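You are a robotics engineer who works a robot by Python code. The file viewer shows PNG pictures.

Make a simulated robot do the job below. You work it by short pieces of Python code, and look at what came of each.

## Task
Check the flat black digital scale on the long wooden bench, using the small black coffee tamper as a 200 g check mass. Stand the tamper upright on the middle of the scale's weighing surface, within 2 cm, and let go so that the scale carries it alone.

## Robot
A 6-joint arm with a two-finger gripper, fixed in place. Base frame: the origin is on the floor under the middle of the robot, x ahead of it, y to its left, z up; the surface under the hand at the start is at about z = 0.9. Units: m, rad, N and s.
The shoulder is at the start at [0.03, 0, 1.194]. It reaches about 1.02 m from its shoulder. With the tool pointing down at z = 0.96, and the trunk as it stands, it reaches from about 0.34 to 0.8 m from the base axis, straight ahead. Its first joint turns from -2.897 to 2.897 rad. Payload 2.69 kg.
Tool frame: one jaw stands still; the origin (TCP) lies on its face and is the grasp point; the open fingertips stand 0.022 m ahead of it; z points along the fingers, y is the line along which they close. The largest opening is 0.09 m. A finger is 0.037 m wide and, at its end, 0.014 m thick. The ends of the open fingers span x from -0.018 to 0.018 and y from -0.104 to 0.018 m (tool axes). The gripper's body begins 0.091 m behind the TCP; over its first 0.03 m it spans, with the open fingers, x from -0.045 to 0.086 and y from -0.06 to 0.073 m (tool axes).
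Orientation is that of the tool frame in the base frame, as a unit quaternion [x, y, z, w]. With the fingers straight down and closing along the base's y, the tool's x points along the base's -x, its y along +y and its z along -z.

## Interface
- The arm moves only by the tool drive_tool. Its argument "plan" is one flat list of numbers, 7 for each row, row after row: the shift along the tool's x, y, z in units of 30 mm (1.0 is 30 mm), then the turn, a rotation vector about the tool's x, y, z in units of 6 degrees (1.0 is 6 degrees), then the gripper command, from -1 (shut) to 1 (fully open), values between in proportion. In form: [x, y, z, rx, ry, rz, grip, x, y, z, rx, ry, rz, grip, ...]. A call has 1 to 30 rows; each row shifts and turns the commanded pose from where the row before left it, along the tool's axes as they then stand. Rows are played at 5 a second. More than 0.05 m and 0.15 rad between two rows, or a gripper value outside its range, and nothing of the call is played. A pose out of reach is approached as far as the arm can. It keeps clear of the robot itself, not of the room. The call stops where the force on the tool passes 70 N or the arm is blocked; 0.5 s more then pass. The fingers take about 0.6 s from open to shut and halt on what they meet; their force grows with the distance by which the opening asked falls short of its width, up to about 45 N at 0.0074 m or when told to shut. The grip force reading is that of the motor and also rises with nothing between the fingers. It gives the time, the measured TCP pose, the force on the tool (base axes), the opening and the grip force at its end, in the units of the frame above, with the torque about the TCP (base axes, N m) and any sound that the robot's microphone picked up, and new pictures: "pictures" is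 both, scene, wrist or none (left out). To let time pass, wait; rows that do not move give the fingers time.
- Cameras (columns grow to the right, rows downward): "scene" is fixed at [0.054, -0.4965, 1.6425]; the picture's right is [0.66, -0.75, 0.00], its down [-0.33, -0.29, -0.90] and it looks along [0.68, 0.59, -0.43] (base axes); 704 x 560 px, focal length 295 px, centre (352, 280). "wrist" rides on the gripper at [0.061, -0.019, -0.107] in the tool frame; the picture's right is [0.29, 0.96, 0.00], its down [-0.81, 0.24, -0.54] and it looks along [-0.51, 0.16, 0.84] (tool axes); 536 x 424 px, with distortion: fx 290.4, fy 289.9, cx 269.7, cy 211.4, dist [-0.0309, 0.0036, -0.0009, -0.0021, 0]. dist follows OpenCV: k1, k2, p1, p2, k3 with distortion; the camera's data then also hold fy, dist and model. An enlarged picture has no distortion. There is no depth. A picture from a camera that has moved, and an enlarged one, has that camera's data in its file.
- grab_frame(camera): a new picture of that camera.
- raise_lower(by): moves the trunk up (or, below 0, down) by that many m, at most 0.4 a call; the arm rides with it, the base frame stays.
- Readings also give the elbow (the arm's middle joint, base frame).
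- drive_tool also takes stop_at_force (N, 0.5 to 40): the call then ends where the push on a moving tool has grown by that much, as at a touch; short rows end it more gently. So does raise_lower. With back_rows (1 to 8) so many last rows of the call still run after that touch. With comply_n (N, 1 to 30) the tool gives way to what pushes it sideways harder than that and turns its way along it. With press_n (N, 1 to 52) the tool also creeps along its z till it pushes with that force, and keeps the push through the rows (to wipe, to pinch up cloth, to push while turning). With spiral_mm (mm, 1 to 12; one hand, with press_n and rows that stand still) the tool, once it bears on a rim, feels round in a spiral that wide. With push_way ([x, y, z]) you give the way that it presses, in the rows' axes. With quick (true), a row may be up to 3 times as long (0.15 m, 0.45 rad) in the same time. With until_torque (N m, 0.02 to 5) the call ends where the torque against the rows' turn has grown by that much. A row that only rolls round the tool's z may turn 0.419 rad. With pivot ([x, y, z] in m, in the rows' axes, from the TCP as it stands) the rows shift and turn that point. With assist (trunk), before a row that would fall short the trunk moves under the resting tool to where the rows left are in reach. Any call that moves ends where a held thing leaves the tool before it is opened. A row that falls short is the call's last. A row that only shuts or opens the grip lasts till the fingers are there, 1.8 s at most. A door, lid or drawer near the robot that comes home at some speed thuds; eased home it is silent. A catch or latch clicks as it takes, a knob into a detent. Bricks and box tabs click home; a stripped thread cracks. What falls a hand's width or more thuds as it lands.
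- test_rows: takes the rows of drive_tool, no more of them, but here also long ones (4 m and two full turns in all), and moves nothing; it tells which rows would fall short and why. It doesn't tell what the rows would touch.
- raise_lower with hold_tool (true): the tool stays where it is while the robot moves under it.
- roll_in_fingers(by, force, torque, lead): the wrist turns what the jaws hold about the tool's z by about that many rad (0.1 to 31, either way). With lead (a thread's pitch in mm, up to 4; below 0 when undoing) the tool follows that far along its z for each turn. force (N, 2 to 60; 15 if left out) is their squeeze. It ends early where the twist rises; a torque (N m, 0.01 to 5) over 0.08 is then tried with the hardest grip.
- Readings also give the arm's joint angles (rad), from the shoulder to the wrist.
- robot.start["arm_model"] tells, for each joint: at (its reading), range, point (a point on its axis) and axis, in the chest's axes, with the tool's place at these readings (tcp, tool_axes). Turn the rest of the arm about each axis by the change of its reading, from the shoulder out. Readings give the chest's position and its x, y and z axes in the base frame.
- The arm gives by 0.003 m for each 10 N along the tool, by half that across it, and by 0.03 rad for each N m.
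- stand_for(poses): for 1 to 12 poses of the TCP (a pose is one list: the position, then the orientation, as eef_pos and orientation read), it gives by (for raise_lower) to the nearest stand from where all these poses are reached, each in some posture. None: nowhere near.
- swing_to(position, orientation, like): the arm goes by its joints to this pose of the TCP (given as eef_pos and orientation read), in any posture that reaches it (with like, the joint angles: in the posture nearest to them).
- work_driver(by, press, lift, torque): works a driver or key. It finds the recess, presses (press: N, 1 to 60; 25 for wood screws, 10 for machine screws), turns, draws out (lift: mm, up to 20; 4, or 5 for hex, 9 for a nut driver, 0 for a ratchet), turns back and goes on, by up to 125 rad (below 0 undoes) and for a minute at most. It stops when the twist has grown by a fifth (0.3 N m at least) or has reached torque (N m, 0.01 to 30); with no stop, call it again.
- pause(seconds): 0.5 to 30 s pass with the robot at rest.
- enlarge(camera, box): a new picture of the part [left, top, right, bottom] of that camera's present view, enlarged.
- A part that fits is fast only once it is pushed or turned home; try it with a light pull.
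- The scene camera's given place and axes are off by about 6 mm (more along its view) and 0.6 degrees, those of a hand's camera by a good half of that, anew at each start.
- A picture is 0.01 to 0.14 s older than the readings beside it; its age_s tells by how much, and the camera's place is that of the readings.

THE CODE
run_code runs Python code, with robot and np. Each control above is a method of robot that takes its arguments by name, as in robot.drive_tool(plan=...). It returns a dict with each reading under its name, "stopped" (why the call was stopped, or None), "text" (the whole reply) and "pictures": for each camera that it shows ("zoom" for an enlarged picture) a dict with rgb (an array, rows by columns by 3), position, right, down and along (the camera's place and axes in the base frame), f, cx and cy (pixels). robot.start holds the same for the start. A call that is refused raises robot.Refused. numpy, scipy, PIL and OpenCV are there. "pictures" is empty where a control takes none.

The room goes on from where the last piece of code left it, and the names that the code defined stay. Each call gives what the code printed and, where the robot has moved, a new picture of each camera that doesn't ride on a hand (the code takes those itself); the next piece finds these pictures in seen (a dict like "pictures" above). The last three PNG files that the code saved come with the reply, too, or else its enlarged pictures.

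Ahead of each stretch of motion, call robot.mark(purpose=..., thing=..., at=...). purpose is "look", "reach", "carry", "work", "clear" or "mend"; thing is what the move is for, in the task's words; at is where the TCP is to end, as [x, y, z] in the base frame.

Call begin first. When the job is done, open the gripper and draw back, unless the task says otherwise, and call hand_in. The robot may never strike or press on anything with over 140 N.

Request:
begin()

```text
The code runs in /workdir/runs/start0.
time_s: 0.0
eef_pos: [0.2373, 0.395, 1.1774]
orientation: [0.0, 1.0, -0.001, -0.001]
contact_force: [-0.3, 0.2, 0.5]
wrist_torque: [0.02, 0.03, -0.01]
width: 0.0899
gripper_force: 0.0
joint angles: [-1.089, 0.169, 0.0, 1.976, 0.0, 0.995, 1.089]
elbow: [0.079, 0.0969, 1.5879]
trunk travel left (down, up): [-0.262, 0.278]
chest position: [0.0009, 0.0021, 1.1931]
chest axes: [[1.0, 0.0, -0.0013], [0.0, 1.0, -0.0016], [0.0013, 0.0016, 1.0]]
at 0 s; pictures: scene
```

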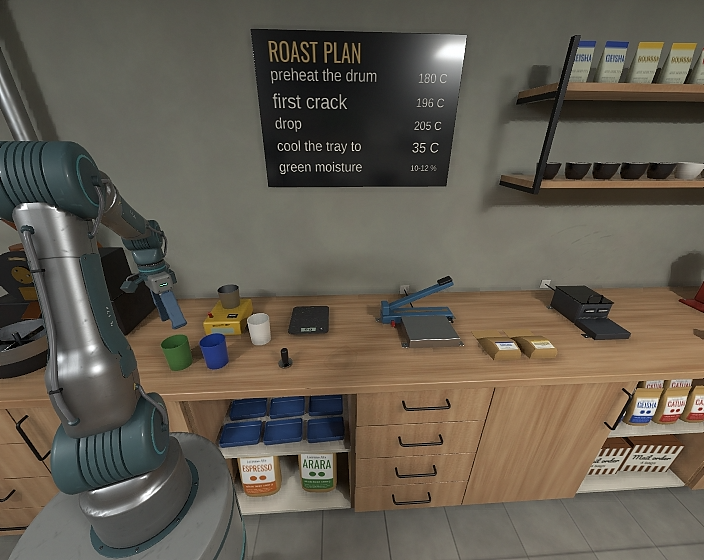

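```python
print(robot.start.keys())
print(robot.start['arm_model'])
from PIL import Image
r=robot.enlarge(camera='scene',box=[240,280,360,380])
z=r['pictures']['zoom']; Z1=z
print({k:v for k,v in z.items() if k!='rgb'}, z['rgb'].shape)
Image.fromarray(z['rgb']).save('z1.png')
r=robot.grab_frame(camera='wrist')
w=r['pictures']['wrist'];W0=w
print({k:v for k,v in w.items() if k!='rgb'})
Image.fromarray(w['rgb']).save('w0.png')
r=robot.enlarge(camera='scene',box=[140,230,480,400])
Image.fromarray(r['pictures']['zoom']['rgb']).save('z2.png')
```

```text
dict_keys(['stopped', 'text', 'time_s', 'eef_pos', 'orientation', 'contact_force', 'wrist_torque', 'width', 'gripper_force', 'joint angles', 'elbow', 'trunk travel left (down, up)', 'chest position', 'chest axes', 'pictures', 'arm_model'])
{'at': [-1.08978, 0.16982, 0.0, 1.97589, 0.0, 0.99519, 1.08978], 'range': [[-2.86234, 2.86234], [-1.46608, 2.05949], [0.0, 0.0], [0.03491, 2.56563], [-2.86234, 2.86234], [-2.00713, 2.00713], [-3.00197, 3.00197]], 'point': [[0.0287, -0.0017, -0.1724], [0.0285, -0.002, 0.0007], [0.0378, 0.0161, 0.1207], [0.0777, 0.0927, 0.394], [0.1342, 0.2009, 0.3623], [0.2333, 0.3906, 0.2243], [0.2334, 0.3908, 0.1543]], 'axis': [[0.0013, 0.0016, -1.0], [-0.8866, 0.4626, -0.0004], [0.0, 0.0, 0.0], [-0.8866, 0.4626, -0.0004], [0.389, 0.745, -0.542], [-0.8865, 0.4626, -0.0003], [0.0016, 0.0023, -1.0]], 'slides': [False, False, False, False, False, False, False], 'tcp': [0.2336, 0.3912, -0.0137], 'tool_axes': [[-1.0, -0.0001, -0.0016], [-0.0001, 1.0, 0.0023], [0.0016, 0.0023, -1.0]]}
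{'position': array([ 0.054 , -0.4965,  1.6425]), 'right': array([ 0.6597, -0.7515,  0.    ]), 'down': array([-0.325 , -0.2853, -0.9017]), 'along': array([ 0.6776,  0.5949, -0.4325]), 'f': 1652.0, 'cx': 643.2, 'cy': 0.0, 'age_s': 0.049} (560, 704, 3)
{'position': array([0.1754, 0.3769, 1.2848]), 'right': array([-0.2871,  0.9579, -0.0011]), 'down': array([0.8086, 0.2429, 0.536 ]), 'along': array([ 0.5136,  0.1531, -0.8442]), 'f': 290.4, 'cx': 269.7, 'cy': 211.4, 'fy': 289.9, 'dist': array([-0.0309,  0.0036, -0.0009, -0.0021,  0.    ]), 'model': 'radial', 'age_s': 0.044}
at 0 s; pictures: z1.png, w0.png, z2.png
```

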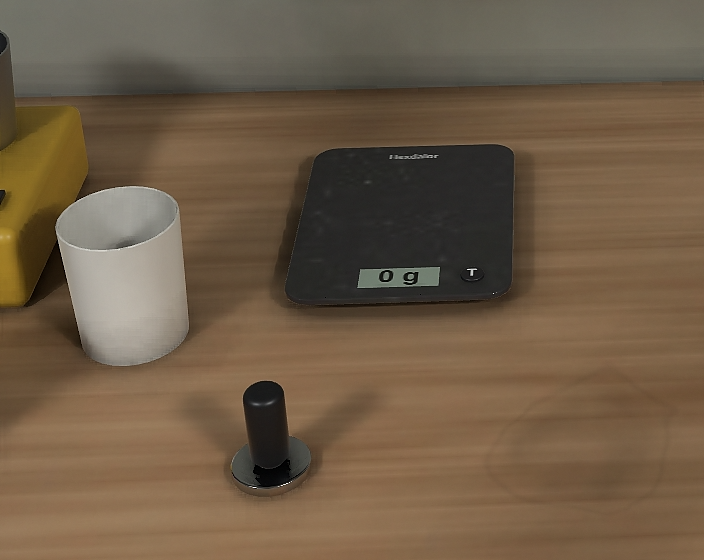

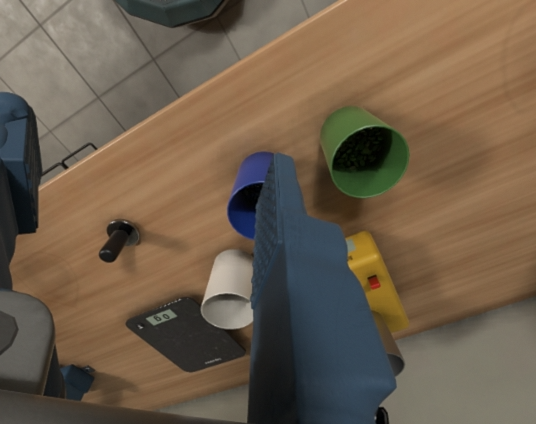

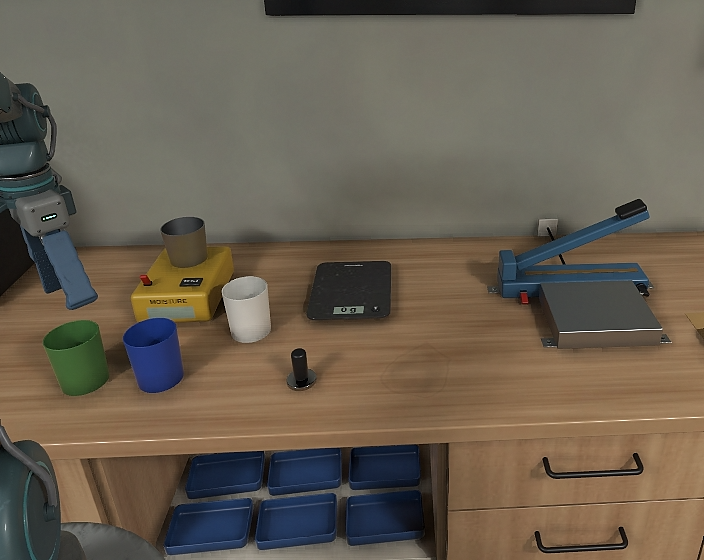

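```python
def zoom(cam,box,name):
    z=robot.enlarge(camera=cam,box=box)['pictures']['zoom']
    Image.fromarray(z['rgb']).save(name)
    print(name,{k:v for k,v in z.items() if k!='rgb'}, z['rgb'].shape)
    return z
WA=zoom('wrist',[75,200,175,280],'wa.png')
WB=zoom('wrist',[115,275,255,385],'wb.png')
SA=zoom('scene',[255,333,315,381],'sa.png')
```

```text
wa.png {'position': array([0.1754, 0.3769, 1.2848]), 'right': array([-0.2871,  0.9579, -0.0011]), 'down': array([0.8086, 0.2429, 0.536 ]), 'along': array([ 0.5136,  0.1531, -0.8442]), 'f': 1506.9, 'cx': 1024.6, 'cy': 59.3, 'age_s': 0.044} (421, 536, 3)
wb.png {'position': array([0.1754, 0.3769, 1.2848]), 'right': array([-0.2871,  0.9579, -0.0011]), 'down': array([0.8086, 0.2429, 0.536 ]), 'along': array([ 0.5136,  0.1531, -0.8442]), 'f': 1078.6, 'cx': 586.9, 'cy': -237.3, 'age_s': 0.044} (421, 536, 3)
sa.png {'position': array([ 0.054 , -0.4965,  1.6425]), 'right': array([ 0.6597, -0.7515,  0.    ]), 'down': array([-0.325 , -0.2853, -0.9017]), 'along': array([ 0.6776,  0.5949, -0.4325]), 'f': 3441.7, 'cx': 1133.7, 'cy': -618.3, 'age_s': 0.049} (560, 704, 3)
at 0 s; pictures: wa.png, wb.png, sa.png
```

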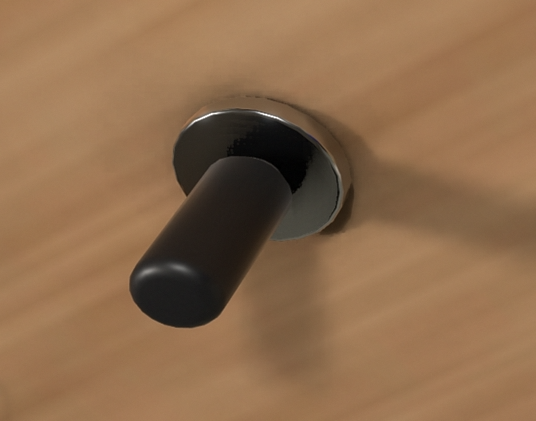

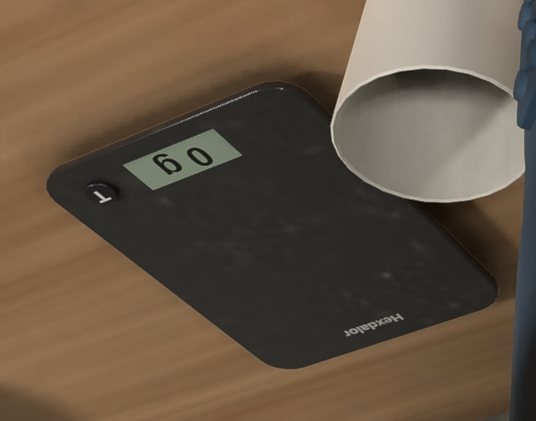

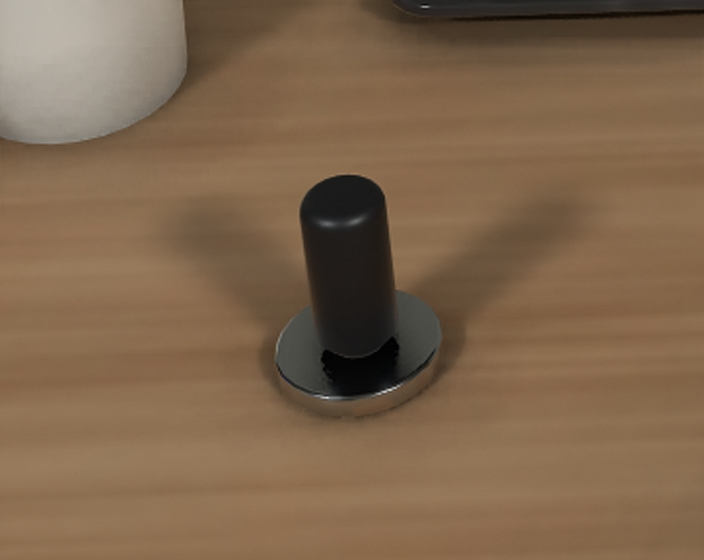

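```python
def ray(c,u,v):
    d=np.array(c['along'])+np.array(c['right'])*(u-c['cx'])/c['f']+np.array(c['down'])*(v-c['cy'])/c.get('fy',c['f'])
    return np.array(c['position']),d/np.linalg.norm(d)
def tri(*obs):
    A=np.zeros((3,3));b=np.zeros(3);rs=[]
    for c,u,v in obs:
        p,d=ray(c,u,v);M=np.eye(3)-np.outer(d,d);A+=M;b+=M@p;rs.append((p,M))
    x=np.linalg.solve(A,b)
    return x.round(4),[round(float(np.linalg.norm(M@(x-p))),4) for p,M in rs]
def onz(c,u,v,z):
    p,d=ray(c,u,v);return (p+d*(z-p[2])/d[2]).round(4)
def proj(c,P):
    q=np.array(P)-c['position'];z=q@c['along']
    return c['cx']+c['f']*(q@c['right'])/z,c['cy']+c.get('fy',c['f'])*(q@c['down'])/z
print('top',tri((WA,174,297),(SA,343,198)))
print('base top',tri((WA,256,174),(SA,359,343)))
print('T',tri((WB,101,194),(Z1,471.5,272.5)))
for a,b in [((123,164),(439,286)),((214,129),(357,288)),((243,155),(360,269)),((153,190),(440,267)),((373,325),(414,156.5))]:
    print(tri((WB,*a),(Z1,*b)))
print('cup',tri((WB,432,135),(Z1,118,218)))
SB=zoom('scene',[279,296,339,344],'sb.png')
```

```text
top (array([0.5175, 0.2303, 0.9676]), [0.0045, 0.0045])
base top (array([0.5159, 0.2295, 0.9129]), [0.0047, 0.0047])
T (array([0.7356, 0.2731, 0.9242]), [0.0037, 0.0037])
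(array([0.7108, 0.2819, 0.9212]), [0.0036, 0.0036])
(array([0.6686, 0.3249, 0.9216]), [0.0038, 0.0038])
(array([0.6855, 0.3417, 0.9216]), [0.004, 0.004])
(array([0.7275, 0.2989, 0.9217]), [0.0035, 0.0035])
(array([0.8239, 0.4364, 0.9198]), [0.0036, 0.0036])
cup (array([0.5415, 0.4213, 1.0019]), [0.0052, 0.0052])
sb.png {'position': array([ 0.054 , -0.4965,  1.6425]), 'right': array([ 0.6597, -0.7515,  0.    ]), 'down': array([-0.325 , -0.2853, -0.9017]), 'along': array([ 0.6776,  0.5949, -0.4325]), 'f': 3441.7, 'cx': 853.7, 'cy': -186.7, 'age_s': 0.049} (560, 704, 3)
at 0 s; pictures: sb.png
```

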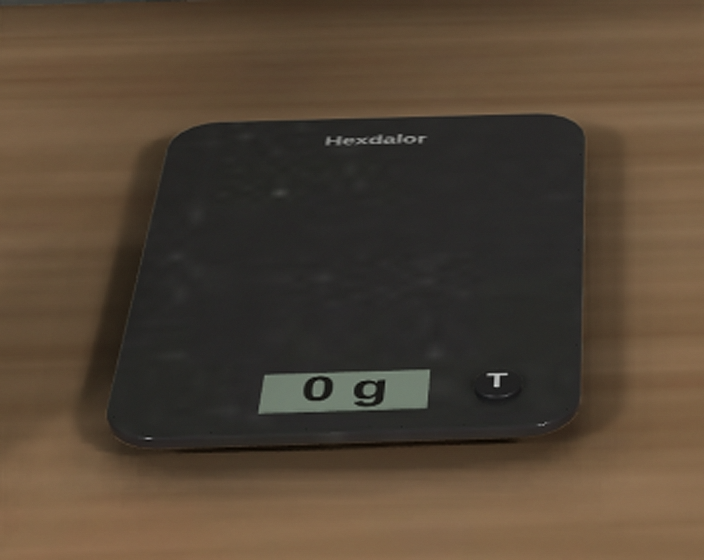

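```python
from scipy.spatial.transform import Rotation as R, Slerp
cs=np.array([onz(SB,u,v,0.921) for u,v in [(103,443),(580,426),(586,112),(170,125)]])
print(cs,cs.mean(0),[np.linalg.norm(cs[i]-cs[(i+1)%4]) for i in range(4)])
print('display by scene',onz(SB,346,391,0.921), 'wrist', onz(WB,183,159.5,0.921))
print('tamper by wrist',onz(WA,256,174,0.913),onz(WA,174,297,0.968),'scene',onz(SA,359,343,0.913))
R0=R.from_quat([0,1,0,0])
def ori(yaw,tilt=0):
    return R.from_euler('z',yaw,degrees=True)*R.from_euler('y',-tilt,degrees=True)*R0
for yaw in (0,25):
  for tilt in (0,10,15,20):
    q=ori(yaw,tilt).as_quat().tolist()
    r=robot.stand_for(poses=[[0.512,0.243,0.947]+q,[0.512,0.243,1.03]+q,[0.76,0.39,0.965]+q,[0.76,0.39,1.04]+q])
    print(yaw,tilt,ori(yaw,tilt).apply([0,0,1]).round(2),r['text'])
```

```text
[[0.6267 0.3568 0.921 ]
 [0.7442 0.2382 0.921 ]
 [0.8989 0.3915 0.921 ]
 [0.7796 0.5115 0.921 ]] [0.76235 0.3745  0.921  ] [np.float64(0.1669497229707195), np.float64(0.21779113847904835), np.float64(0.16921137668608457), np.float64(0.21750976989551518)]
display by scene [0.7037 0.3165 0.921 ] wrist [0.6922 0.3115 0.921 ]
tamper by wrist [0.5096 0.2301 0.913 ] [0.5106 0.2311 0.968 ] scene [0.5212 0.233  0.913 ]
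0 0 [ 0.  0. -1.] by: None
0 10 [ 0.17  0.   -0.98] by: None
0 15 [ 0.26  0.   -0.97] by: None
0 20 [ 0.34  0.   -0.94] by: None
25 0 [ 0.  0. -1.] by: None
25 10 [ 0.16  0.07 -0.98] by: None
25 15 [ 0.23  0.11 -0.97] by: None
25 20 [ 0.31  0.14 -0.94] by: None
at 0 s; pictures: scene
```

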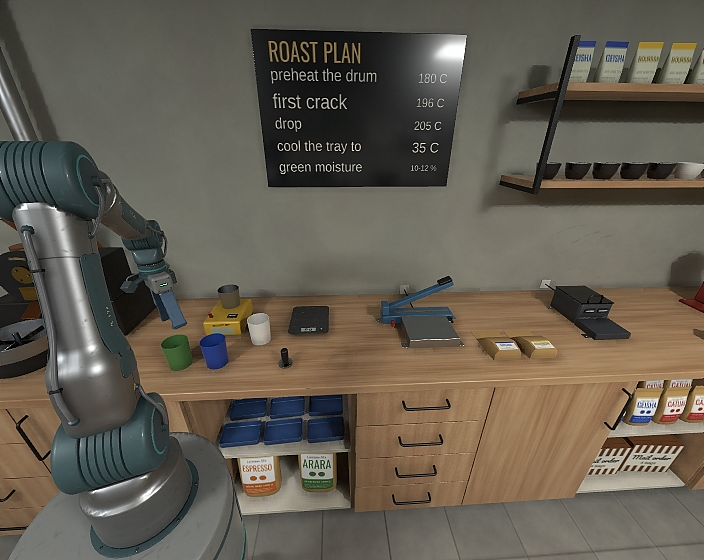

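```python
for tilt in (0,15,20,25,30,35,45):
    q=ori(25,tilt).as_quat().tolist()
    out=[]
    for p in [[0.512,0.243,0.947],[0.512,0.243,1.03],[0.76,0.39,0.965],[0.76,0.39,1.0],[0.73,0.38,1.05]]:
        r=robot.stand_for(poses=[p+q]); out.append(r.get('by',r['text']))
    print(tilt,out)
```

```text
0 [0.0, 0.0, None, None, None]
15 [0.0, 0.0, None, None, 0.0]
20 [0.0, 0.0, None, None, 0.0]
25 [0.0, 0.0, 0.0, 0.0, 0.0]
30 [0.0, 0.0, 0.0, 0.0, 0.0]
35 [0.0, 0.0, 0.0, 0.0, 0.0]
45 [0.0, 0.0, 0.0, 0.0, 0.0]
at 0 s; pictures: scene
```

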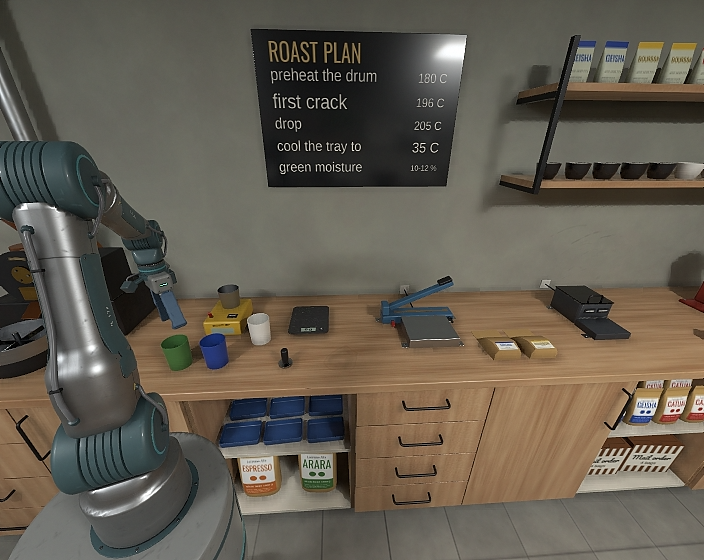

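```python
state=robot.start
def pose(s=None):
    s=s or state
    return np.array(s['eef_pos']),R.from_quat(s['orientation'])
def rows_from(ps,Rs,gs,start=None):
    p,Rc=start or pose()
    out=[]
    for pn,Rn,g in zip(ps,Rs,gs):
        d=Rc.inv().apply(pn-p)/0.03
        rv=np.degrees((Rc.inv()*Rn).as_rotvec())/6
        out+=list(d)+list(rv)+[g]
        p,Rc=pn,Rn
    return [float(x) for x in out]
def bez(ctrl,t):
    c=[np.array(x,float) for x in ctrl]
    while len(c)>1: c=[(1-t)*a+t*b for a,b in zip(c[:-1],c[1:])]
    return c[0]
def path(ctrl,Rend,n,g0,g1,start=None):
    p,Rc=start or pose()
    ctrl=[p]+list(ctrl)
    tt=np.linspace(0,1,400);P=np.array([bez(ctrl,t) for t in tt])
    L=np.r_[0,np.cumsum(np.linalg.norm(np.diff(P,axis=0),axis=1))]
    u=np.arange(1,n+1)/n; s=3*u**2-2*u**3
    ps=[bez(ctrl,np.interp(x*L[-1],L,tt)) for x in s]
    sl=Slerp([0,1],R.concatenate([Rc,Rend]))
    return rows_from(ps,[sl(x) for x in s],[g0+(g1-g0)*x for x in s],(p,Rc))
RG=ori(33,33)
q=RG.as_quat().tolist()
print(robot.stand_for(poses=[p+q for p in [[0.51,0.243,0.95],[0.765,0.395,0.965],[0.765,0.395,1.02]]])['text'])
T=np.array([0.514,0.230,0.950])
pre=T+RG.apply([0,0.026,-0.075])+[0,0,0.01]
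print(pre)
print('blue',onz(seen['scene'],213,341,1.0),'green',onz(seen['scene'],175,342,1.0))
plan=path([[0.36,0.26,1.15],pre],RG,14,1,0.4)
print(np.array(plan).reshape(-1,7).round(2))
print(robot.test_rows(plan=plan)['text'])
```

```text
by: 0.0
[0.46558143 0.22955806 1.02290029]
blue [0.365  0.4274 1.    ] green [0.2745 0.5218 1.    ]
[[-0.11 -0.12  0.02 -0.02 -0.08 -0.08  0.99]
 [-0.3  -0.33  0.08 -0.07 -0.22 -0.22  0.97]
 [-0.45 -0.51  0.15 -0.1  -0.34 -0.33  0.93]
 [-0.55 -0.65  0.24 -0.13 -0.43 -0.43  0.88]
 [-0.6  -0.76  0.36 -0.15 -0.5  -0.5   0.83]
 [-0.6  -0.82  0.49 -0.16 -0.55 -0.55  0.76]
 [-0.55 -0.84  0.62 -0.17 -0.57 -0.57  0.7 ]
 [-0.45 -0.81  0.72 -0.17 -0.57 -0.57  0.64]
 [-0.33 -0.74  0.78 -0.16 -0.55 -0.55  0.57]
 [-0.21 -0.64  0.78 -0.15 -0.5  -0.5   0.52]
 [-0.11 -0.51  0.72 -0.13 -0.43 -0.43  0.47]
 [-0.03 -0.37  0.58 -0.1  -0.34 -0.33  0.43]
 [ 0.   -0.23  0.39 -0.07 -0.22 -0.22  0.41]
 [ 0.01 -0.08  0.14 -0.02 -0.08 -0.08  0.4 ]]
every row is in reach
at 0 s; pictures: scene
```

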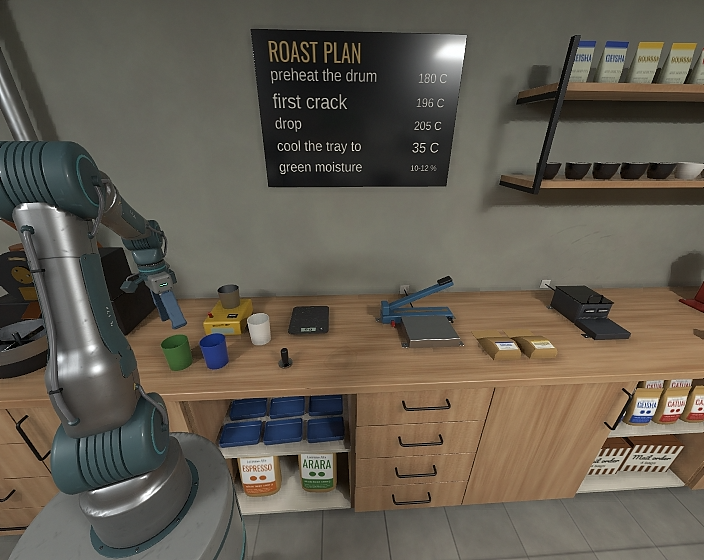

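```python
robot.mark(purpose='reach',thing='small black coffee tamper',at=(T+RG.apply([0,0.014,0])).tolist())
state=robot.drive_tool(plan=plan,pictures='wrist')
print(state['text'])
W1=state['pictures']['wrist'];Image.fromarray(W1['rgb']).save('w1.png')
u,v=proj(W1,[0.514,0.23,0.935]);print(u,v)
WC=zoom('wrist',[int(u-90),int(v-75),int(u+90),int(v+67)],'wc.png')
```

```text
time_s: 3.9
eef_pos: [0.4649, 0.2308, 1.0243]
orientation: [-0.273, 0.919, 0.084, 0.273]
contact_force: [-0.2, 0.1, -1.0]
wrist_torque: [-0.01, 0.02, 0.0]
width: 0.0647
gripper_force: 0.0
joint angles: [-0.452, 0.372, 0.0, 2.389, -0.358, -0.209, 0.246]
elbow: [0.1989, 0.08, 1.5573]
joints allow a turn about the tool's z of: [2.793, -3.316]
trunk travel left (down, up): [-0.262, 0.278]
chest position: [0.0027, 0.0007, 1.1939]
chest axes: [[1.0, 0.0, -0.0022], [0.0, 1.0, -0.0009], [0.0022, 0.0009, 1.0]]
236.89343379995108 102.18287237034731
wc.png {'position': array([0.3836, 0.1548, 1.0793]), 'right': array([-0.7257,  0.6706, -0.1544]), 'down': array([0.1896, 0.4105, 0.8919]), 'along': array([ 0.6615,  0.6179, -0.425 ]), 'f': 844.8, 'cx': 366.5, 'cy': 544.7, 'age_s': 0.047} (421, 536, 3)
at 4 s; pictures: scene, w1.png, wc.png
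```

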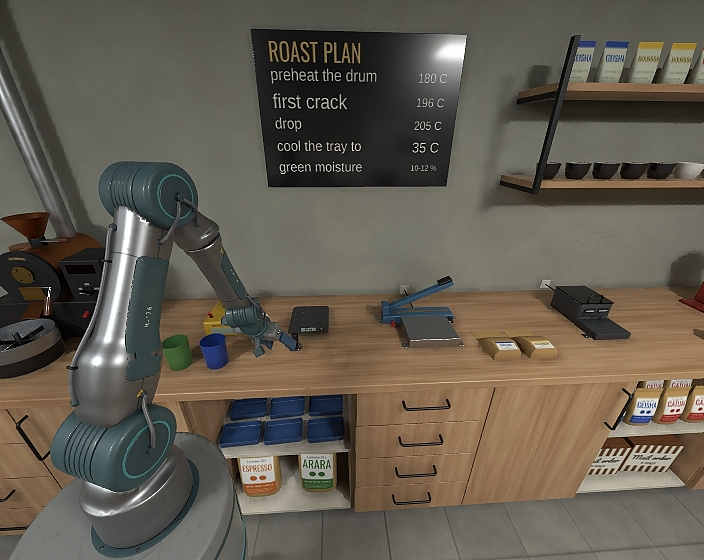

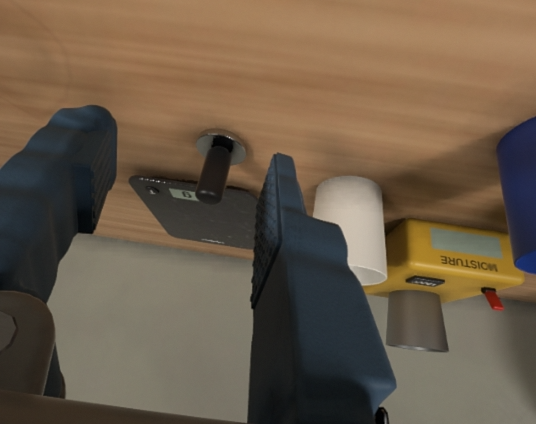

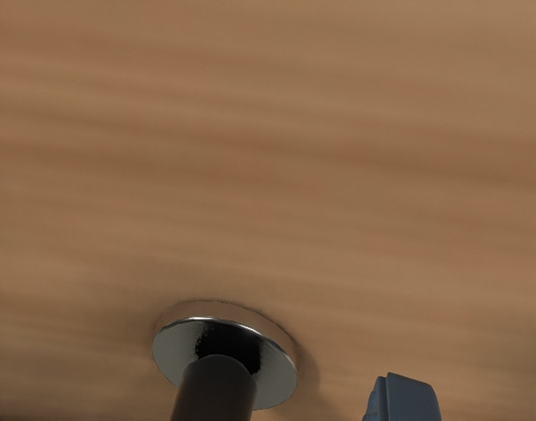

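```python
Z2=zoom('scene',[240,280,360,380],'z3.png')
WC=zoom('wrist',[160,120,280,215],'wc.png')
WD=zoom('wrist',[120,150,270,268],'wd.png')
```

```text
z3.png {'position': array([ 0.054 , -0.4965,  1.6425]), 'right': array([ 0.6597, -0.7515,  0.    ]), 'down': array([-0.325 , -0.2853, -0.9017]), 'along': array([ 0.6776,  0.5949, -0.4325]), 'f': 1652.0, 'cx': 643.2, 'cy': 0.0, 'age_s': 0.052} (560, 704, 3)
wc.png {'position': array([0.3836, 0.1548, 1.0793]), 'right': array([-0.7257,  0.6706, -0.1544]), 'down': array([0.1896, 0.4105, 0.8919]), 'along': array([ 0.6615,  0.6179, -0.425 ]), 'f': 1279.6, 'cx': 487.6, 'cy': 405.0, 'age_s': 0.047} (421, 536, 3)
wd.png {'position': array([0.3836, 0.1548, 1.0793]), 'right': array([-0.7257,  0.6706, -0.1544]), 'down': array([0.1896, 0.4105, 0.8919]), 'along': array([ 0.6615,  0.6179, -0.425 ]), 'f': 1027.9, 'cx': 533.8, 'cy': 218.7, 'age_s': 0.047} (421, 536, 3)
at 4 s; pictures: z3.png, wc.png, wd.png
```

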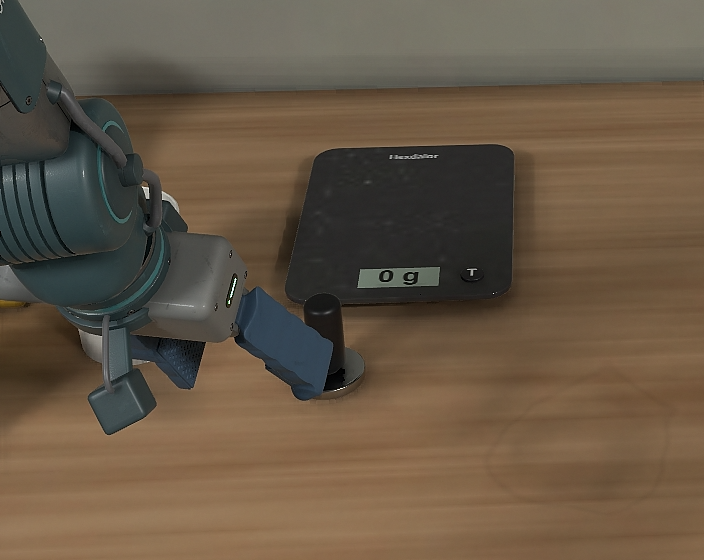

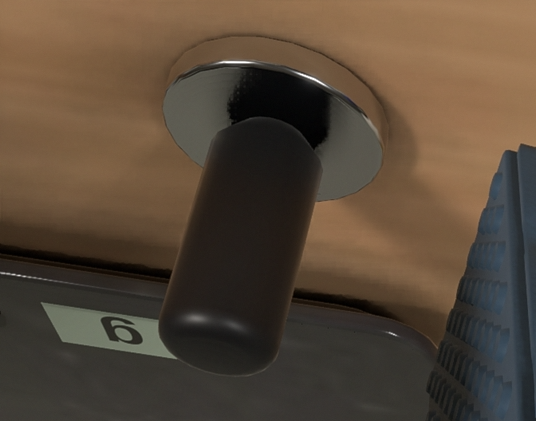

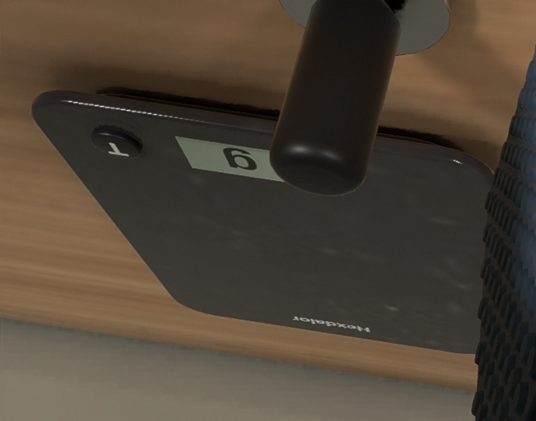

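```python
print('top',tri((WC,218,345),(Z2,322,303)))
print('base top',tri((WC,273,132),(Z2,326,368)))
print('wrist on z',onz(WC,273,132,0.913),onz(WC,218,345,0.968))
print('scene on z',onz(Z2,326,368,0.913),onz(Z2,322,303,0.968))
# scale points by the two wrist views
print('T',tri((WB,101,194),(WD,117,144)))
print('disp',tri((WB,123,164),(WD,175,136)),tri((WB,153,190),(WD,193,168)))
print('logo',tri((WB,373,325),(WD,331,324)))
WC2=zoom('wrist',[160,120,280,215],'wc2.png')
print(np.abs(WC2['rgb'].astype(float)-WC['rgb']).mean())
```

```text
top (array([0.6118, 0.2863, 0.9588]), [0.0031, 0.0031])
base top (array([0.604 , 0.2801, 0.909 ]), [0.0043, 0.0043])
wrist on z [0.5932 0.2727 0.913 ] [0.59  0.272 0.968]
scene on z [0.6052 0.2817 0.913 ] [0.6065 0.2804 0.968 ]
T (array([0.7338, 0.2722, 0.9208]), [0.0003, 0.0003])
disp (array([0.7075, 0.2812, 0.9195]), [0.0003, 0.0003]) (array([0.7246, 0.2982, 0.9196]), [0.0001, 0.0001])
logo (array([0.821 , 0.4352, 0.9179]), [0.0005, 0.0005])
wc2.png {'position': array([0.3836, 0.1548, 1.0793]), 'right': array([-0.7257,  0.6706, -0.1544]), 'down': array([0.1896, 0.4105, 0.8919]), 'along': array([ 0.6615,  0.6179, -0.425 ]), 'f': 1279.6, 'cx': 487.6, 'cy': 405.0, 'age_s': 0.047} (421, 536, 3)
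6.795044965197764
at 4 s; pictures: wc2.png
```

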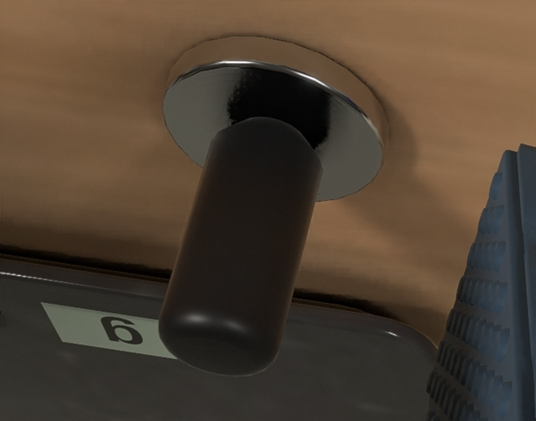

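```python
T=np.array([0.596,0.275,0.947])
pre=T+RG.apply([0,0.022,-0.055])
robot.mark(purpose='reach',thing='small black coffee tamper',at=(T+RG.apply([0,0.014,0])).tolist())
plan=path([pre+RG.apply([0,0,-0.03]),pre],RG,7,0.4,0.4)
state=robot.drive_tool(plan=plan,pictures='wrist')
print(pre);print(state['text'])
W2=state['pictures']['wrist'];Image.fromarray(W2['rgb']).save('w2.png')
u,v=proj(W2,[T[0],T[1],0.937]);print(u,v)
WE=zoom('wrist',[int(u-95),int(v-75),int(u+95),int(v+75)],'we.png')
```

```text
[0.55889544 0.27713601 0.99312688]
time_s: 5.7
eef_pos: [0.5589, 0.2754, 0.9901]
orientation: [-0.27, 0.92, 0.078, 0.272]
contact_force: [0.5, 0.0, 0.2]
wrist_torque: [-0.01, -0.01, 0.0]
width: 0.0647
gripper_force: 0.1
joint angles: [-0.457, 0.592, 0.0, 2.079, -0.522, -0.119, 0.422]
elbow: [0.2593, 0.1156, 1.5102]
joints allow a turn about the tool's z of: [2.618, -3.491]
trunk travel left (down, up): [-0.262, 0.278]
chest position: [0.0033, 0.0015, 1.1935]
chest axes: [[1.0, 0.0, -0.0029], [0.0, 1.0, -0.0013], [0.0029, 0.0013, 1.0]]
238.24669709164607 136.90868627132517
we.png {'position': array([0.4765, 0.2007, 1.0478]), 'right': array([-0.7214,  0.6745, -0.1571]), 'down': array([0.1948, 0.4152, 0.8886]), 'along': array([ 0.6646,  0.6104, -0.4309]), 'f': 805.7, 'cx': 356.3, 'cy': 422.0, 'age_s': 0.024} (421, 536, 3)
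at 6 s; pictures: scene, w2.png, we.png
```

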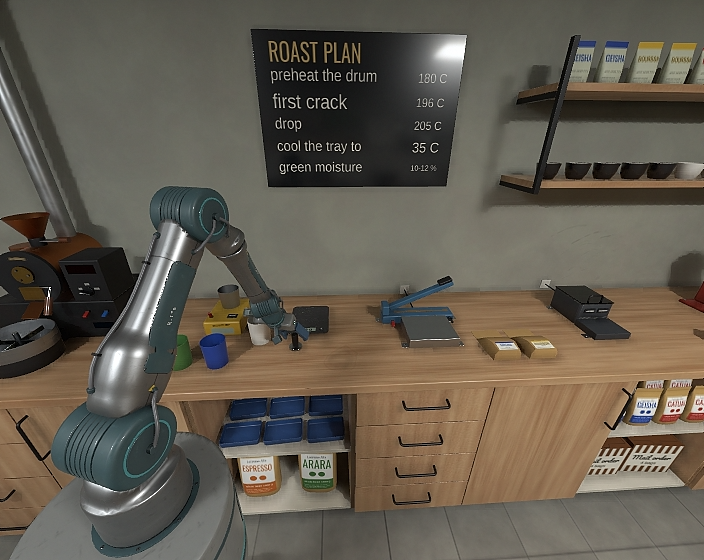

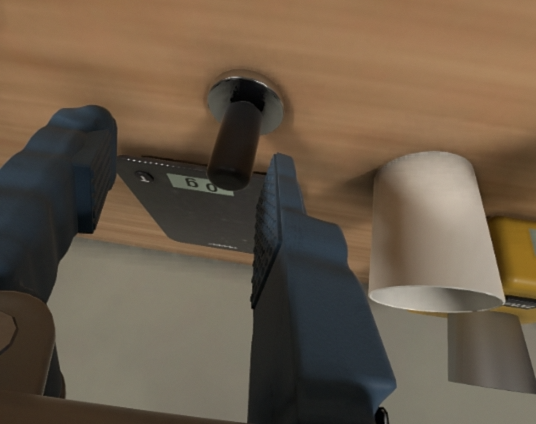

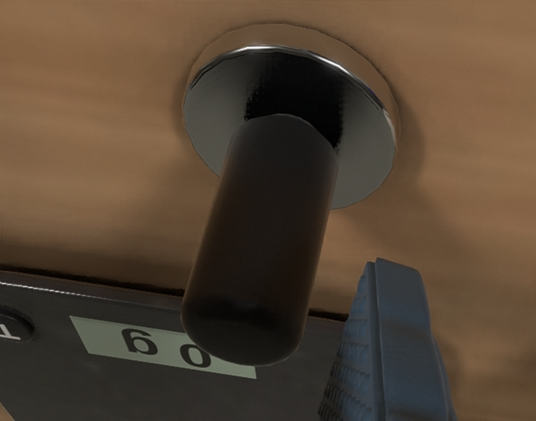

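```python
from scipy.optimize import least_squares
rimE=[(183,105),(197,72),(230,51),(265,47),(310,55),(350,76),(380,106),(396,148),(387,182),(360,203),(335,209),(190,140),(210,168)]
rimC=[(163,105),(175,79),(205,65),(245,61),(290,68),(335,89),(368,118),(383,155),(372,181),(345,197),(320,201),(170,135),(195,162)]
def on(c,u,v,z):
    p,d=ray(c,u,v);return p+d*(z-p[2])/d[2]
def res(x):
    return [np.linalg.norm(on(c,u,v,x[2])[:2]-x[:2])-x[3] for c,pts in((WE,rimE),(WC,rimC)) for u,v in pts]
s=least_squares(res,[0.596,0.275,0.91,0.025]);print(s.x,np.abs(s.fun).max())
# handle side lines
for c,pts in ((WE,[(226,155),(184,297),(337,175),(308,320)]),(WC,[(203,170),(162,310),(320,190),(281,340)])):
    o=[]
    for u,v in pts:
        p,d=ray(c,u,v);n=np.array([-d[1],d[0]]);n/=np.linalg.norm(n);o.append(round(float(n@(p[:2]-s.x[:2])),4))
    print(o)
print('top',tri((WC,218,345),(WE,241,328)))
for z in (0.96,0.965,0.97):print(onz(WE,241,328,z))
p,Rc=pose();print(Rc.inv().apply(np.r_[s.x[:2],0.947]-p))
print('disp',tri((WB,123,164),(WD,175,136),(WE,69,316)),tri((WB,153,190),(WD,193,168),(WE,88,353)),tri((WB,243,155),(WE,256,379)))
```

```text
[0.60680017 0.28128729 0.90306364 0.0262455 ] 0.001116607983479026
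[-0.0129, -0.0127, 0.0138, 0.0144]
[-0.0135, -0.0131, 0.0131, 0.013]
top (array([0.6017, 0.2788, 0.9617]), [0.0001, 0.0001])
[0.6043 0.2805 0.96  ]
[0.597 0.276 0.965]
[0.5897 0.2714 0.97  ]
[-0.01309557 -0.02074403  0.05987393]
disp (array([0.7069, 0.2814, 0.9204]), [0.0006, 0.0006, 0.001]) (array([0.7242, 0.2983, 0.9202]), [0.0004, 0.0004, 0.0007]) (array([0.6826, 0.3408, 0.9198]), [0.0008, 0.0008])
at 6 s; pictures: none, as the robot has not moved
```

```python
rimA=[(173,160),(180,133),(205,114),(240,109),(280,118),(315,142),(336,173),(339,200),(325,227),(295,238),(180,185)]
for z in (0.906,0.909,0.911,0.913):
    o=[]
    for c,pts in ((WA,rimA),(WC,rimC),(WE,rimE)):
        P=np.array([on(c,u,v,z)[:2] for u,v in pts])
        s=least_squares(lambda x:np.linalg.norm(P-x[:2],axis=1)-x[2],[*P.mean(0),0.025]);o.append(s.x.round(4))
    print(z,o, Rc.inv().apply(np.r_[o[-1][:2],0.947]-p).round(4))
```

```text
0.906 [array([0.5167, 0.2277, 0.0254]), array([0.6032, 0.2787, 0.0257]), array([0.604 , 0.2801, 0.0258])] [-0.0106 -0.0202  0.0582]
0.909 [array([0.514 , 0.2289, 0.0252]), array([0.5994, 0.2766, 0.0253]), array([0.6013, 0.2784, 0.0253])] [-0.0079 -0.0202  0.0565]
0.911 [array([0.5122, 0.2297, 0.0251]), array([0.5969, 0.2752, 0.025 ]), array([0.5995, 0.2773, 0.0249])] [-0.0061 -0.0202  0.0554]
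0.913 [array([0.5104, 0.2304, 0.025 ]), array([0.5944, 0.2737, 0.0247]), array([0.5977, 0.2762, 0.0245])] [-0.0044 -0.0201  0.0542]
at 6 s; pictures: none, as the robot has not moved
```

```python
T=np.array([0.600,0.2777,0.947])
G=T+RG.apply([0,0.0148,0])
robot.mark(purpose='reach',thing='small black coffee tamper',at=G.tolist())
plan=path([G+RG.apply([0,0.007,-0.008]),G],RG,6,0.4,0.1)
plan+=[0,0,0,0,0,0,-0.25, 0,0,0,0,0,0,-1]
state=robot.drive_tool(plan=plan,pictures='wrist')
print(G);print(state['text'])
W3=state['pictures']['wrist'];Image.fromarray(W3['rgb']).save('w3.png')
WF=zoom('wrist',[140,60,380,250],'wf.png')
Z3=zoom('scene',[255,300,345,372],'z4.png')
```

```text
[0.59193934 0.29011232 0.947     ]
time_s: 8.1
eef_pos: [0.591, 0.2907, 0.9488]
orientation: [-0.275, 0.919, 0.082, 0.271]
contact_force: [0.5, -0.1, 1.4]
mean force: [-0.02, 0.23, 0.66]
wrist_torque: [0.05, 0.0, -0.02]
width: 0.0242
gripper_force: 44.5
joint angles: [-0.452, 0.728, 0.0, 1.958, -0.546, -0.138, 0.435]
elbow: [0.3013, 0.1298, 1.4717]
joints allow a turn about the tool's z of: [2.618, -3.491]
trunk travel left (down, up): [-0.262, 0.278]
chest position: [0.0036, 0.0016, 1.1936]
chest axes: [[1.0, 0.0, -0.0031], [0.0, 1.0, -0.0013], [0.0031, 0.0013, 1.0]]
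wf.png {'position': array([0.509 , 0.2145, 1.0065]), 'right': array([-0.7292,  0.6667, -0.154 ]), 'down': array([0.1904, 0.414 , 0.8901]), 'along': array([ 0.6572,  0.6198, -0.4289]), 'f': 635.0, 'cx': 288.5, 'cy': 335.8, 'age_s': 0.026} (421, 536, 3)
z4.png {'position': array([ 0.054 , -0.4965,  1.6425]), 'right': array([ 0.6597, -0.7515,  0.    ]), 'down': array([-0.325 , -0.2853, -0.9017]), 'along': array([ 0.6776,  0.5949, -0.4325]), 'f': 2294.5, 'cx': 756.4, 'cy': -155.6, 'age_s': 0.031} (560, 704, 3)
at 8 s; pictures: scene, w3.png, wf.png, z4.png
```

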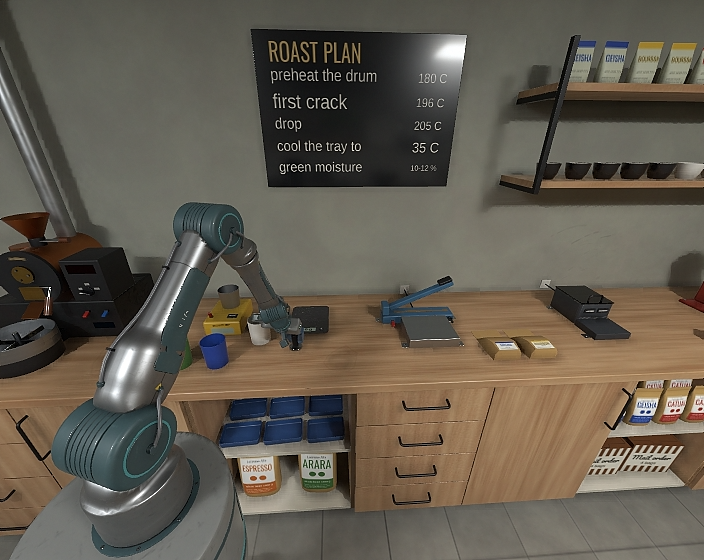

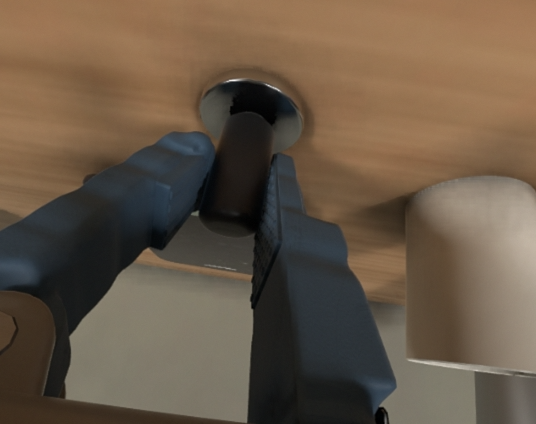

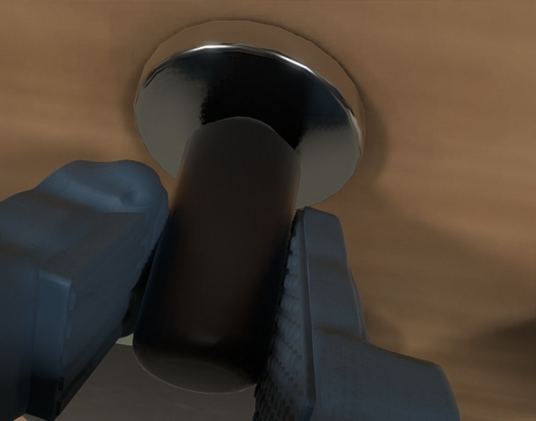

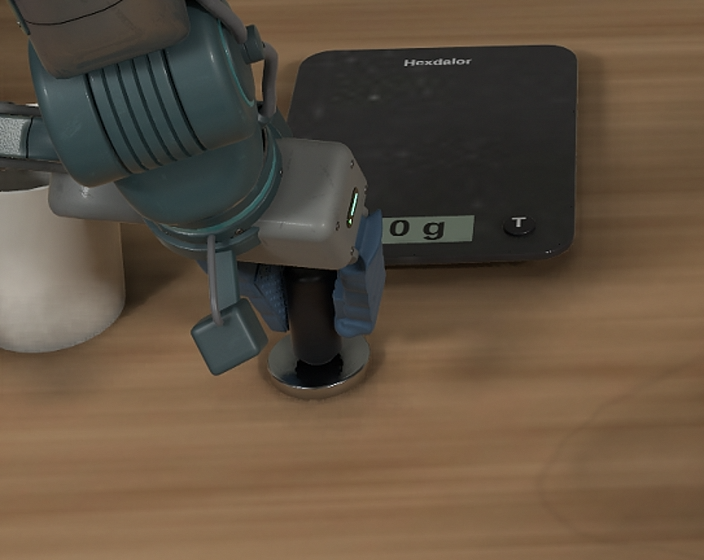

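```python
rimF=[(135,107),(146,76),(178,53),(220,45),(270,52),(315,74),(347,108),(361,148),(349,180),(320,201),(142,140),(165,170)]
P=np.array([on(WF,u,v,0.910)[:2] for u,v in rimF])
s=least_squares(lambda x:np.linalg.norm(P-x[:2],axis=1)-x[2],[*P.mean(0),0.025]);print(s.x)
pg,Rg=pose(); off=pg[:2]-s.x[:2]; print('off',off)
base_in_tool=Rg.inv().apply(np.r_[s.x[:2],0.910]-pg)
C=np.array([0.7535,0.369]); aim=C+0.007*np.array([0.707,0.707])
place=np.r_[aim+off,pg[2]+0.019]
above=place+[0,0,0.016]
plan=path([pg+[0,0,0.09],above+[-0.03,-0.02,0.06],above],Rg,14,-1,-1)
t=robot.test_rows(plan=plan)['text'];print(t,place)
if 'every row' in t:
    robot.mark(purpose='carry',thing='small black coffee tamper',at=place.tolist())
    state=robot.drive_tool(plan=plan,pictures='wrist')
    print(state['text'])
    W4=state['pictures']['wrist'];Image.fromarray(W4['rgb']).save('w4.png')
    WG=zoom('wrist',[140,60,380,250],'wg.png')
    Z4=zoom('scene',[265,280,355,352],'z5.png')
```

```text
[0.59913724 0.27715408 0.0247463 ]
off [-0.00813724  0.01354592]
would fall short: row 12 (row 12: joint 4 at its end (1 is at the shoulder); short by 0.008 m and 0.035 rad; another posture of the arm reaches the last pose; with assist the robot looks for a place from which the rows are in reach) [0.75031176 0.38749492 0.9678    ]
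at 8 s; pictures: scene
```

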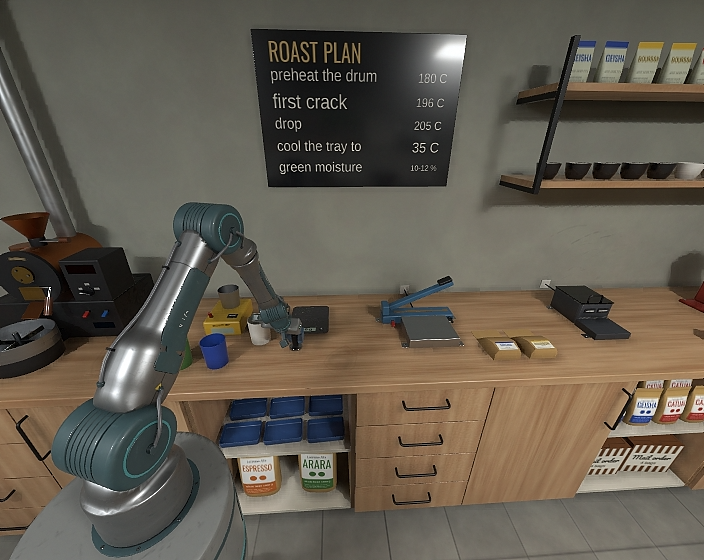

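```python
am=robot.start['arm_model']
def fk(q,st=None):
    st=st or state
    Rt=R.identity();t=np.zeros(3)
    for i in range(7):
        a=np.array(am['axis'][i]);n=np.linalg.norm(a)
        if n<0.5: continue
        Ri=R.from_rotvec(a/n*(q[i]-am['at'][i]));pt=np.array(am['point'][i])
        t=t+Rt.apply(pt-Ri.apply(pt));Rt=Rt*Ri
    p=Rt.apply(am['tcp'])+t;Ro=Rt*R.from_matrix(np.array(am['tool_axes']).T)
    Rch=R.from_matrix(np.array(st['chest axes']).T)
    return Rch.apply(p)+st['chest position'],Rch*Ro
q0=np.array(state['joint angles']);pf,Rf=fk(q0);print(pf-pg,np.degrees((Rf*Rg.inv()).as_rotvec()))
def pts(ctrl,n):
    tt=np.linspace(0,1,400);P=np.array([bez(ctrl,t) for t in tt])
    L=np.r_[0,np.cumsum(np.linalg.norm(np.diff(P,axis=0),axis=1))]
    u=np.arange(1,n+1)/n; s=3*u**2-2*u**3
    return [bez(ctrl,np.interp(x*L[-1],L,tt)) for x in s],s
def solve(pn,j4,qs,y0):
    def f(x):
        q=np.array([x[0],x[1],0,x[2],j4,x[3],x[4]]);p,Ro=fk(q)
        return np.r_[p-(pf-pg)-pn,0.3*(Ro*(R.from_euler('z',x[5])*Rf).inv()).as_rotvec()]
    x=least_squares(f,[qs[0],qs[1],qs[3],qs[5],qs[6],y0]).x
    return np.array([x[0],x[1],0,x[2],j4,x[3],x[4]]),x[5]
off2=R.from_euler('z',-5,degrees=True).apply(np.r_[off,0])[:2]
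place=np.r_[aim+off2,pg[2]+0.019];above=place+[0,0,0.016]
ps,ss=pts([pg,pg+[0,0,0.09],above+[-0.03,-0.02,0.06],above],14)
q=q0;y=0;Rs=[]
for pn,x in zip(ps,ss):
    q,y=solve(pn,q0[4]*(1-x)**2,q,y);Rs.append(R.from_euler('z',y)*Rg);print(pn.round(3),q.round(2),round(np.degrees(y),1))
plan=rows_from(ps,Rs,[-1]*14)
print(robot.test_rows(plan=plan)['text'])
print(robot.test_rows(plan=rows_from(ps+[place-[0,0,0.005]],Rs+[Rs[-1]],[-1]*15))['text'])
```

```text
[-0.00142305 -0.00117748  0.00277059] [ 0.14029752 -0.07162666 -0.09181112]
[0.591 0.291 0.952] [-0.45  0.72  0.    1.96 -0.53 -0.13  0.43] -0.5
[0.592 0.291 0.962] [-0.46  0.7   0.    1.96 -0.49 -0.11  0.41] -1.8
[0.596 0.294 0.976] [-0.47  0.68  0.    1.95 -0.42 -0.07  0.39] -3.7
[0.605 0.299 0.993] [-0.48  0.66  0.    1.91 -0.35 -0.01  0.35] -5.6
[0.619 0.308 1.007] [-0.49  0.66  0.    1.85 -0.27  0.05  0.3 ] -7.0
[0.638 0.319 1.017] [-0.49  0.68  0.    1.77 -0.2   0.11  0.24] -7.6
[0.66  0.332 1.023] [-0.49  0.72  0.    1.68 -0.14  0.17  0.17] -7.5
[0.682 0.345 1.023] [-0.49  0.76  0.    1.58 -0.08  0.22  0.11] -7.1
[0.702 0.358 1.02 ] [-0.49  0.82  0.    1.48 -0.05  0.26  0.07] -6.4
[0.721 0.369 1.013] [-0.49  0.87  0.    1.39 -0.02  0.3   0.03] -5.8
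[0.735 0.378 1.004] [-0.49  0.92  0.    1.31 -0.01  0.33  0.01] -5.4
[0.745 0.384 0.994] [-0.49  0.97  0.    1.26 -0.    0.34  0.01] -5.2
[0.75  0.387 0.987] [-0.49  0.99  0.    1.22 -0.    0.35  0.  ] -5.1
[0.752 0.388 0.984] [-0.49  1.    0.    1.21 -0.    0.35  0.  ] -5.1
every row is in reach
every row is in reach
at 8 s; pictures: scene
```

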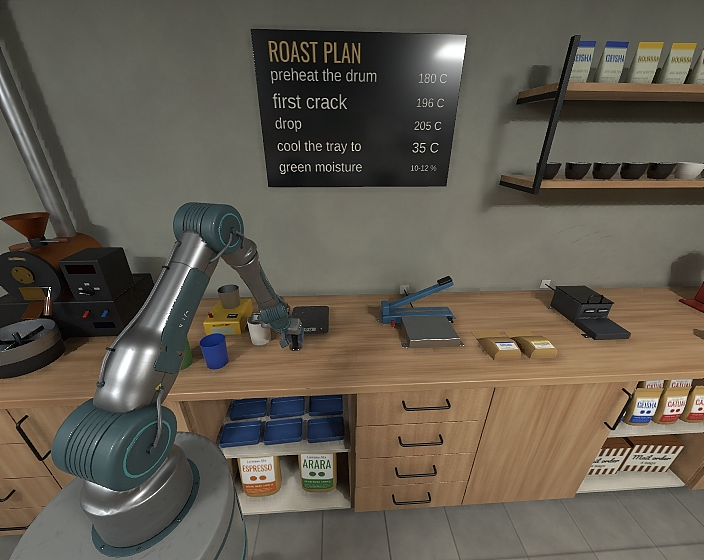

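```python
robot.mark(purpose='carry',thing='small black coffee tamper',at=place.tolist())
state=robot.drive_tool(plan=plan,pictures='wrist')
print(state['text'])
W4=state['pictures']['wrist'];Image.fromarray(W4['rgb']).save('w4.png')
WG=zoom('wrist',[140,60,380,250],'wg.png')
Z4=zoom('scene',[265,280,355,352],'z5.png')
p,Rc=pose();print(p+Rc.apply(base_in_tool),aim,np.degrees((Rc*Rg.inv()).as_rotvec()))
```

```text
time_s: 11.4
eef_pos: [0.7525, 0.3869, 0.985]
orientation: [-0.229, 0.93, 0.07, 0.279]
contact_force: [0.5, -0.4, -2.0]
wrist_torque: [-0.01, 0.05, 0.01]
width: 0.0242
gripper_force: 44.8
joint angles: [-0.492, 0.993, 0.0, 1.227, -0.009, 0.335, 0.016]
elbow: [0.3468, 0.1709, 1.379]
joints allow a turn about the tool's z of: [2.967, -2.967]
trunk travel left (down, up): [-0.262, 0.278]
chest position: [0.0046, 0.003, 1.1931]
chest axes: [[1.0, 0.0, -0.0041], [0.0, 1.0, -0.0019], [0.0041, 0.0019, 1.0]]
wg.png {'position': array([0.663 , 0.3205, 1.0415]), 'right': array([-0.6591,  0.7356, -0.1561]), 'down': array([0.2243, 0.3904, 0.8929]), 'along': array([ 0.7178,  0.5536, -0.4223]), 'f': 635.0, 'cx': 288.5, 'cy': 335.8, 'age_s': 0.045} (421, 536, 3)
z5.png {'position': array([ 0.054 , -0.4965,  1.6425]), 'right': array([ 0.6597, -0.7515,  0.    ]), 'down': array([-0.325 , -0.2853, -0.9017]), 'along': array([ 0.6776,  0.5949, -0.4325]), 'f': 2294.5, 'cx': 678.7, 'cy': 0.0, 'age_s': 0.049} (560, 704, 3)
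[0.75957927 0.37281714 0.94618372] [0.758449 0.373949] [ 0.31358241 -0.44687786 -5.63978427]
at 11 s; pictures: scene, w4.png, wg.png, z5.png
```

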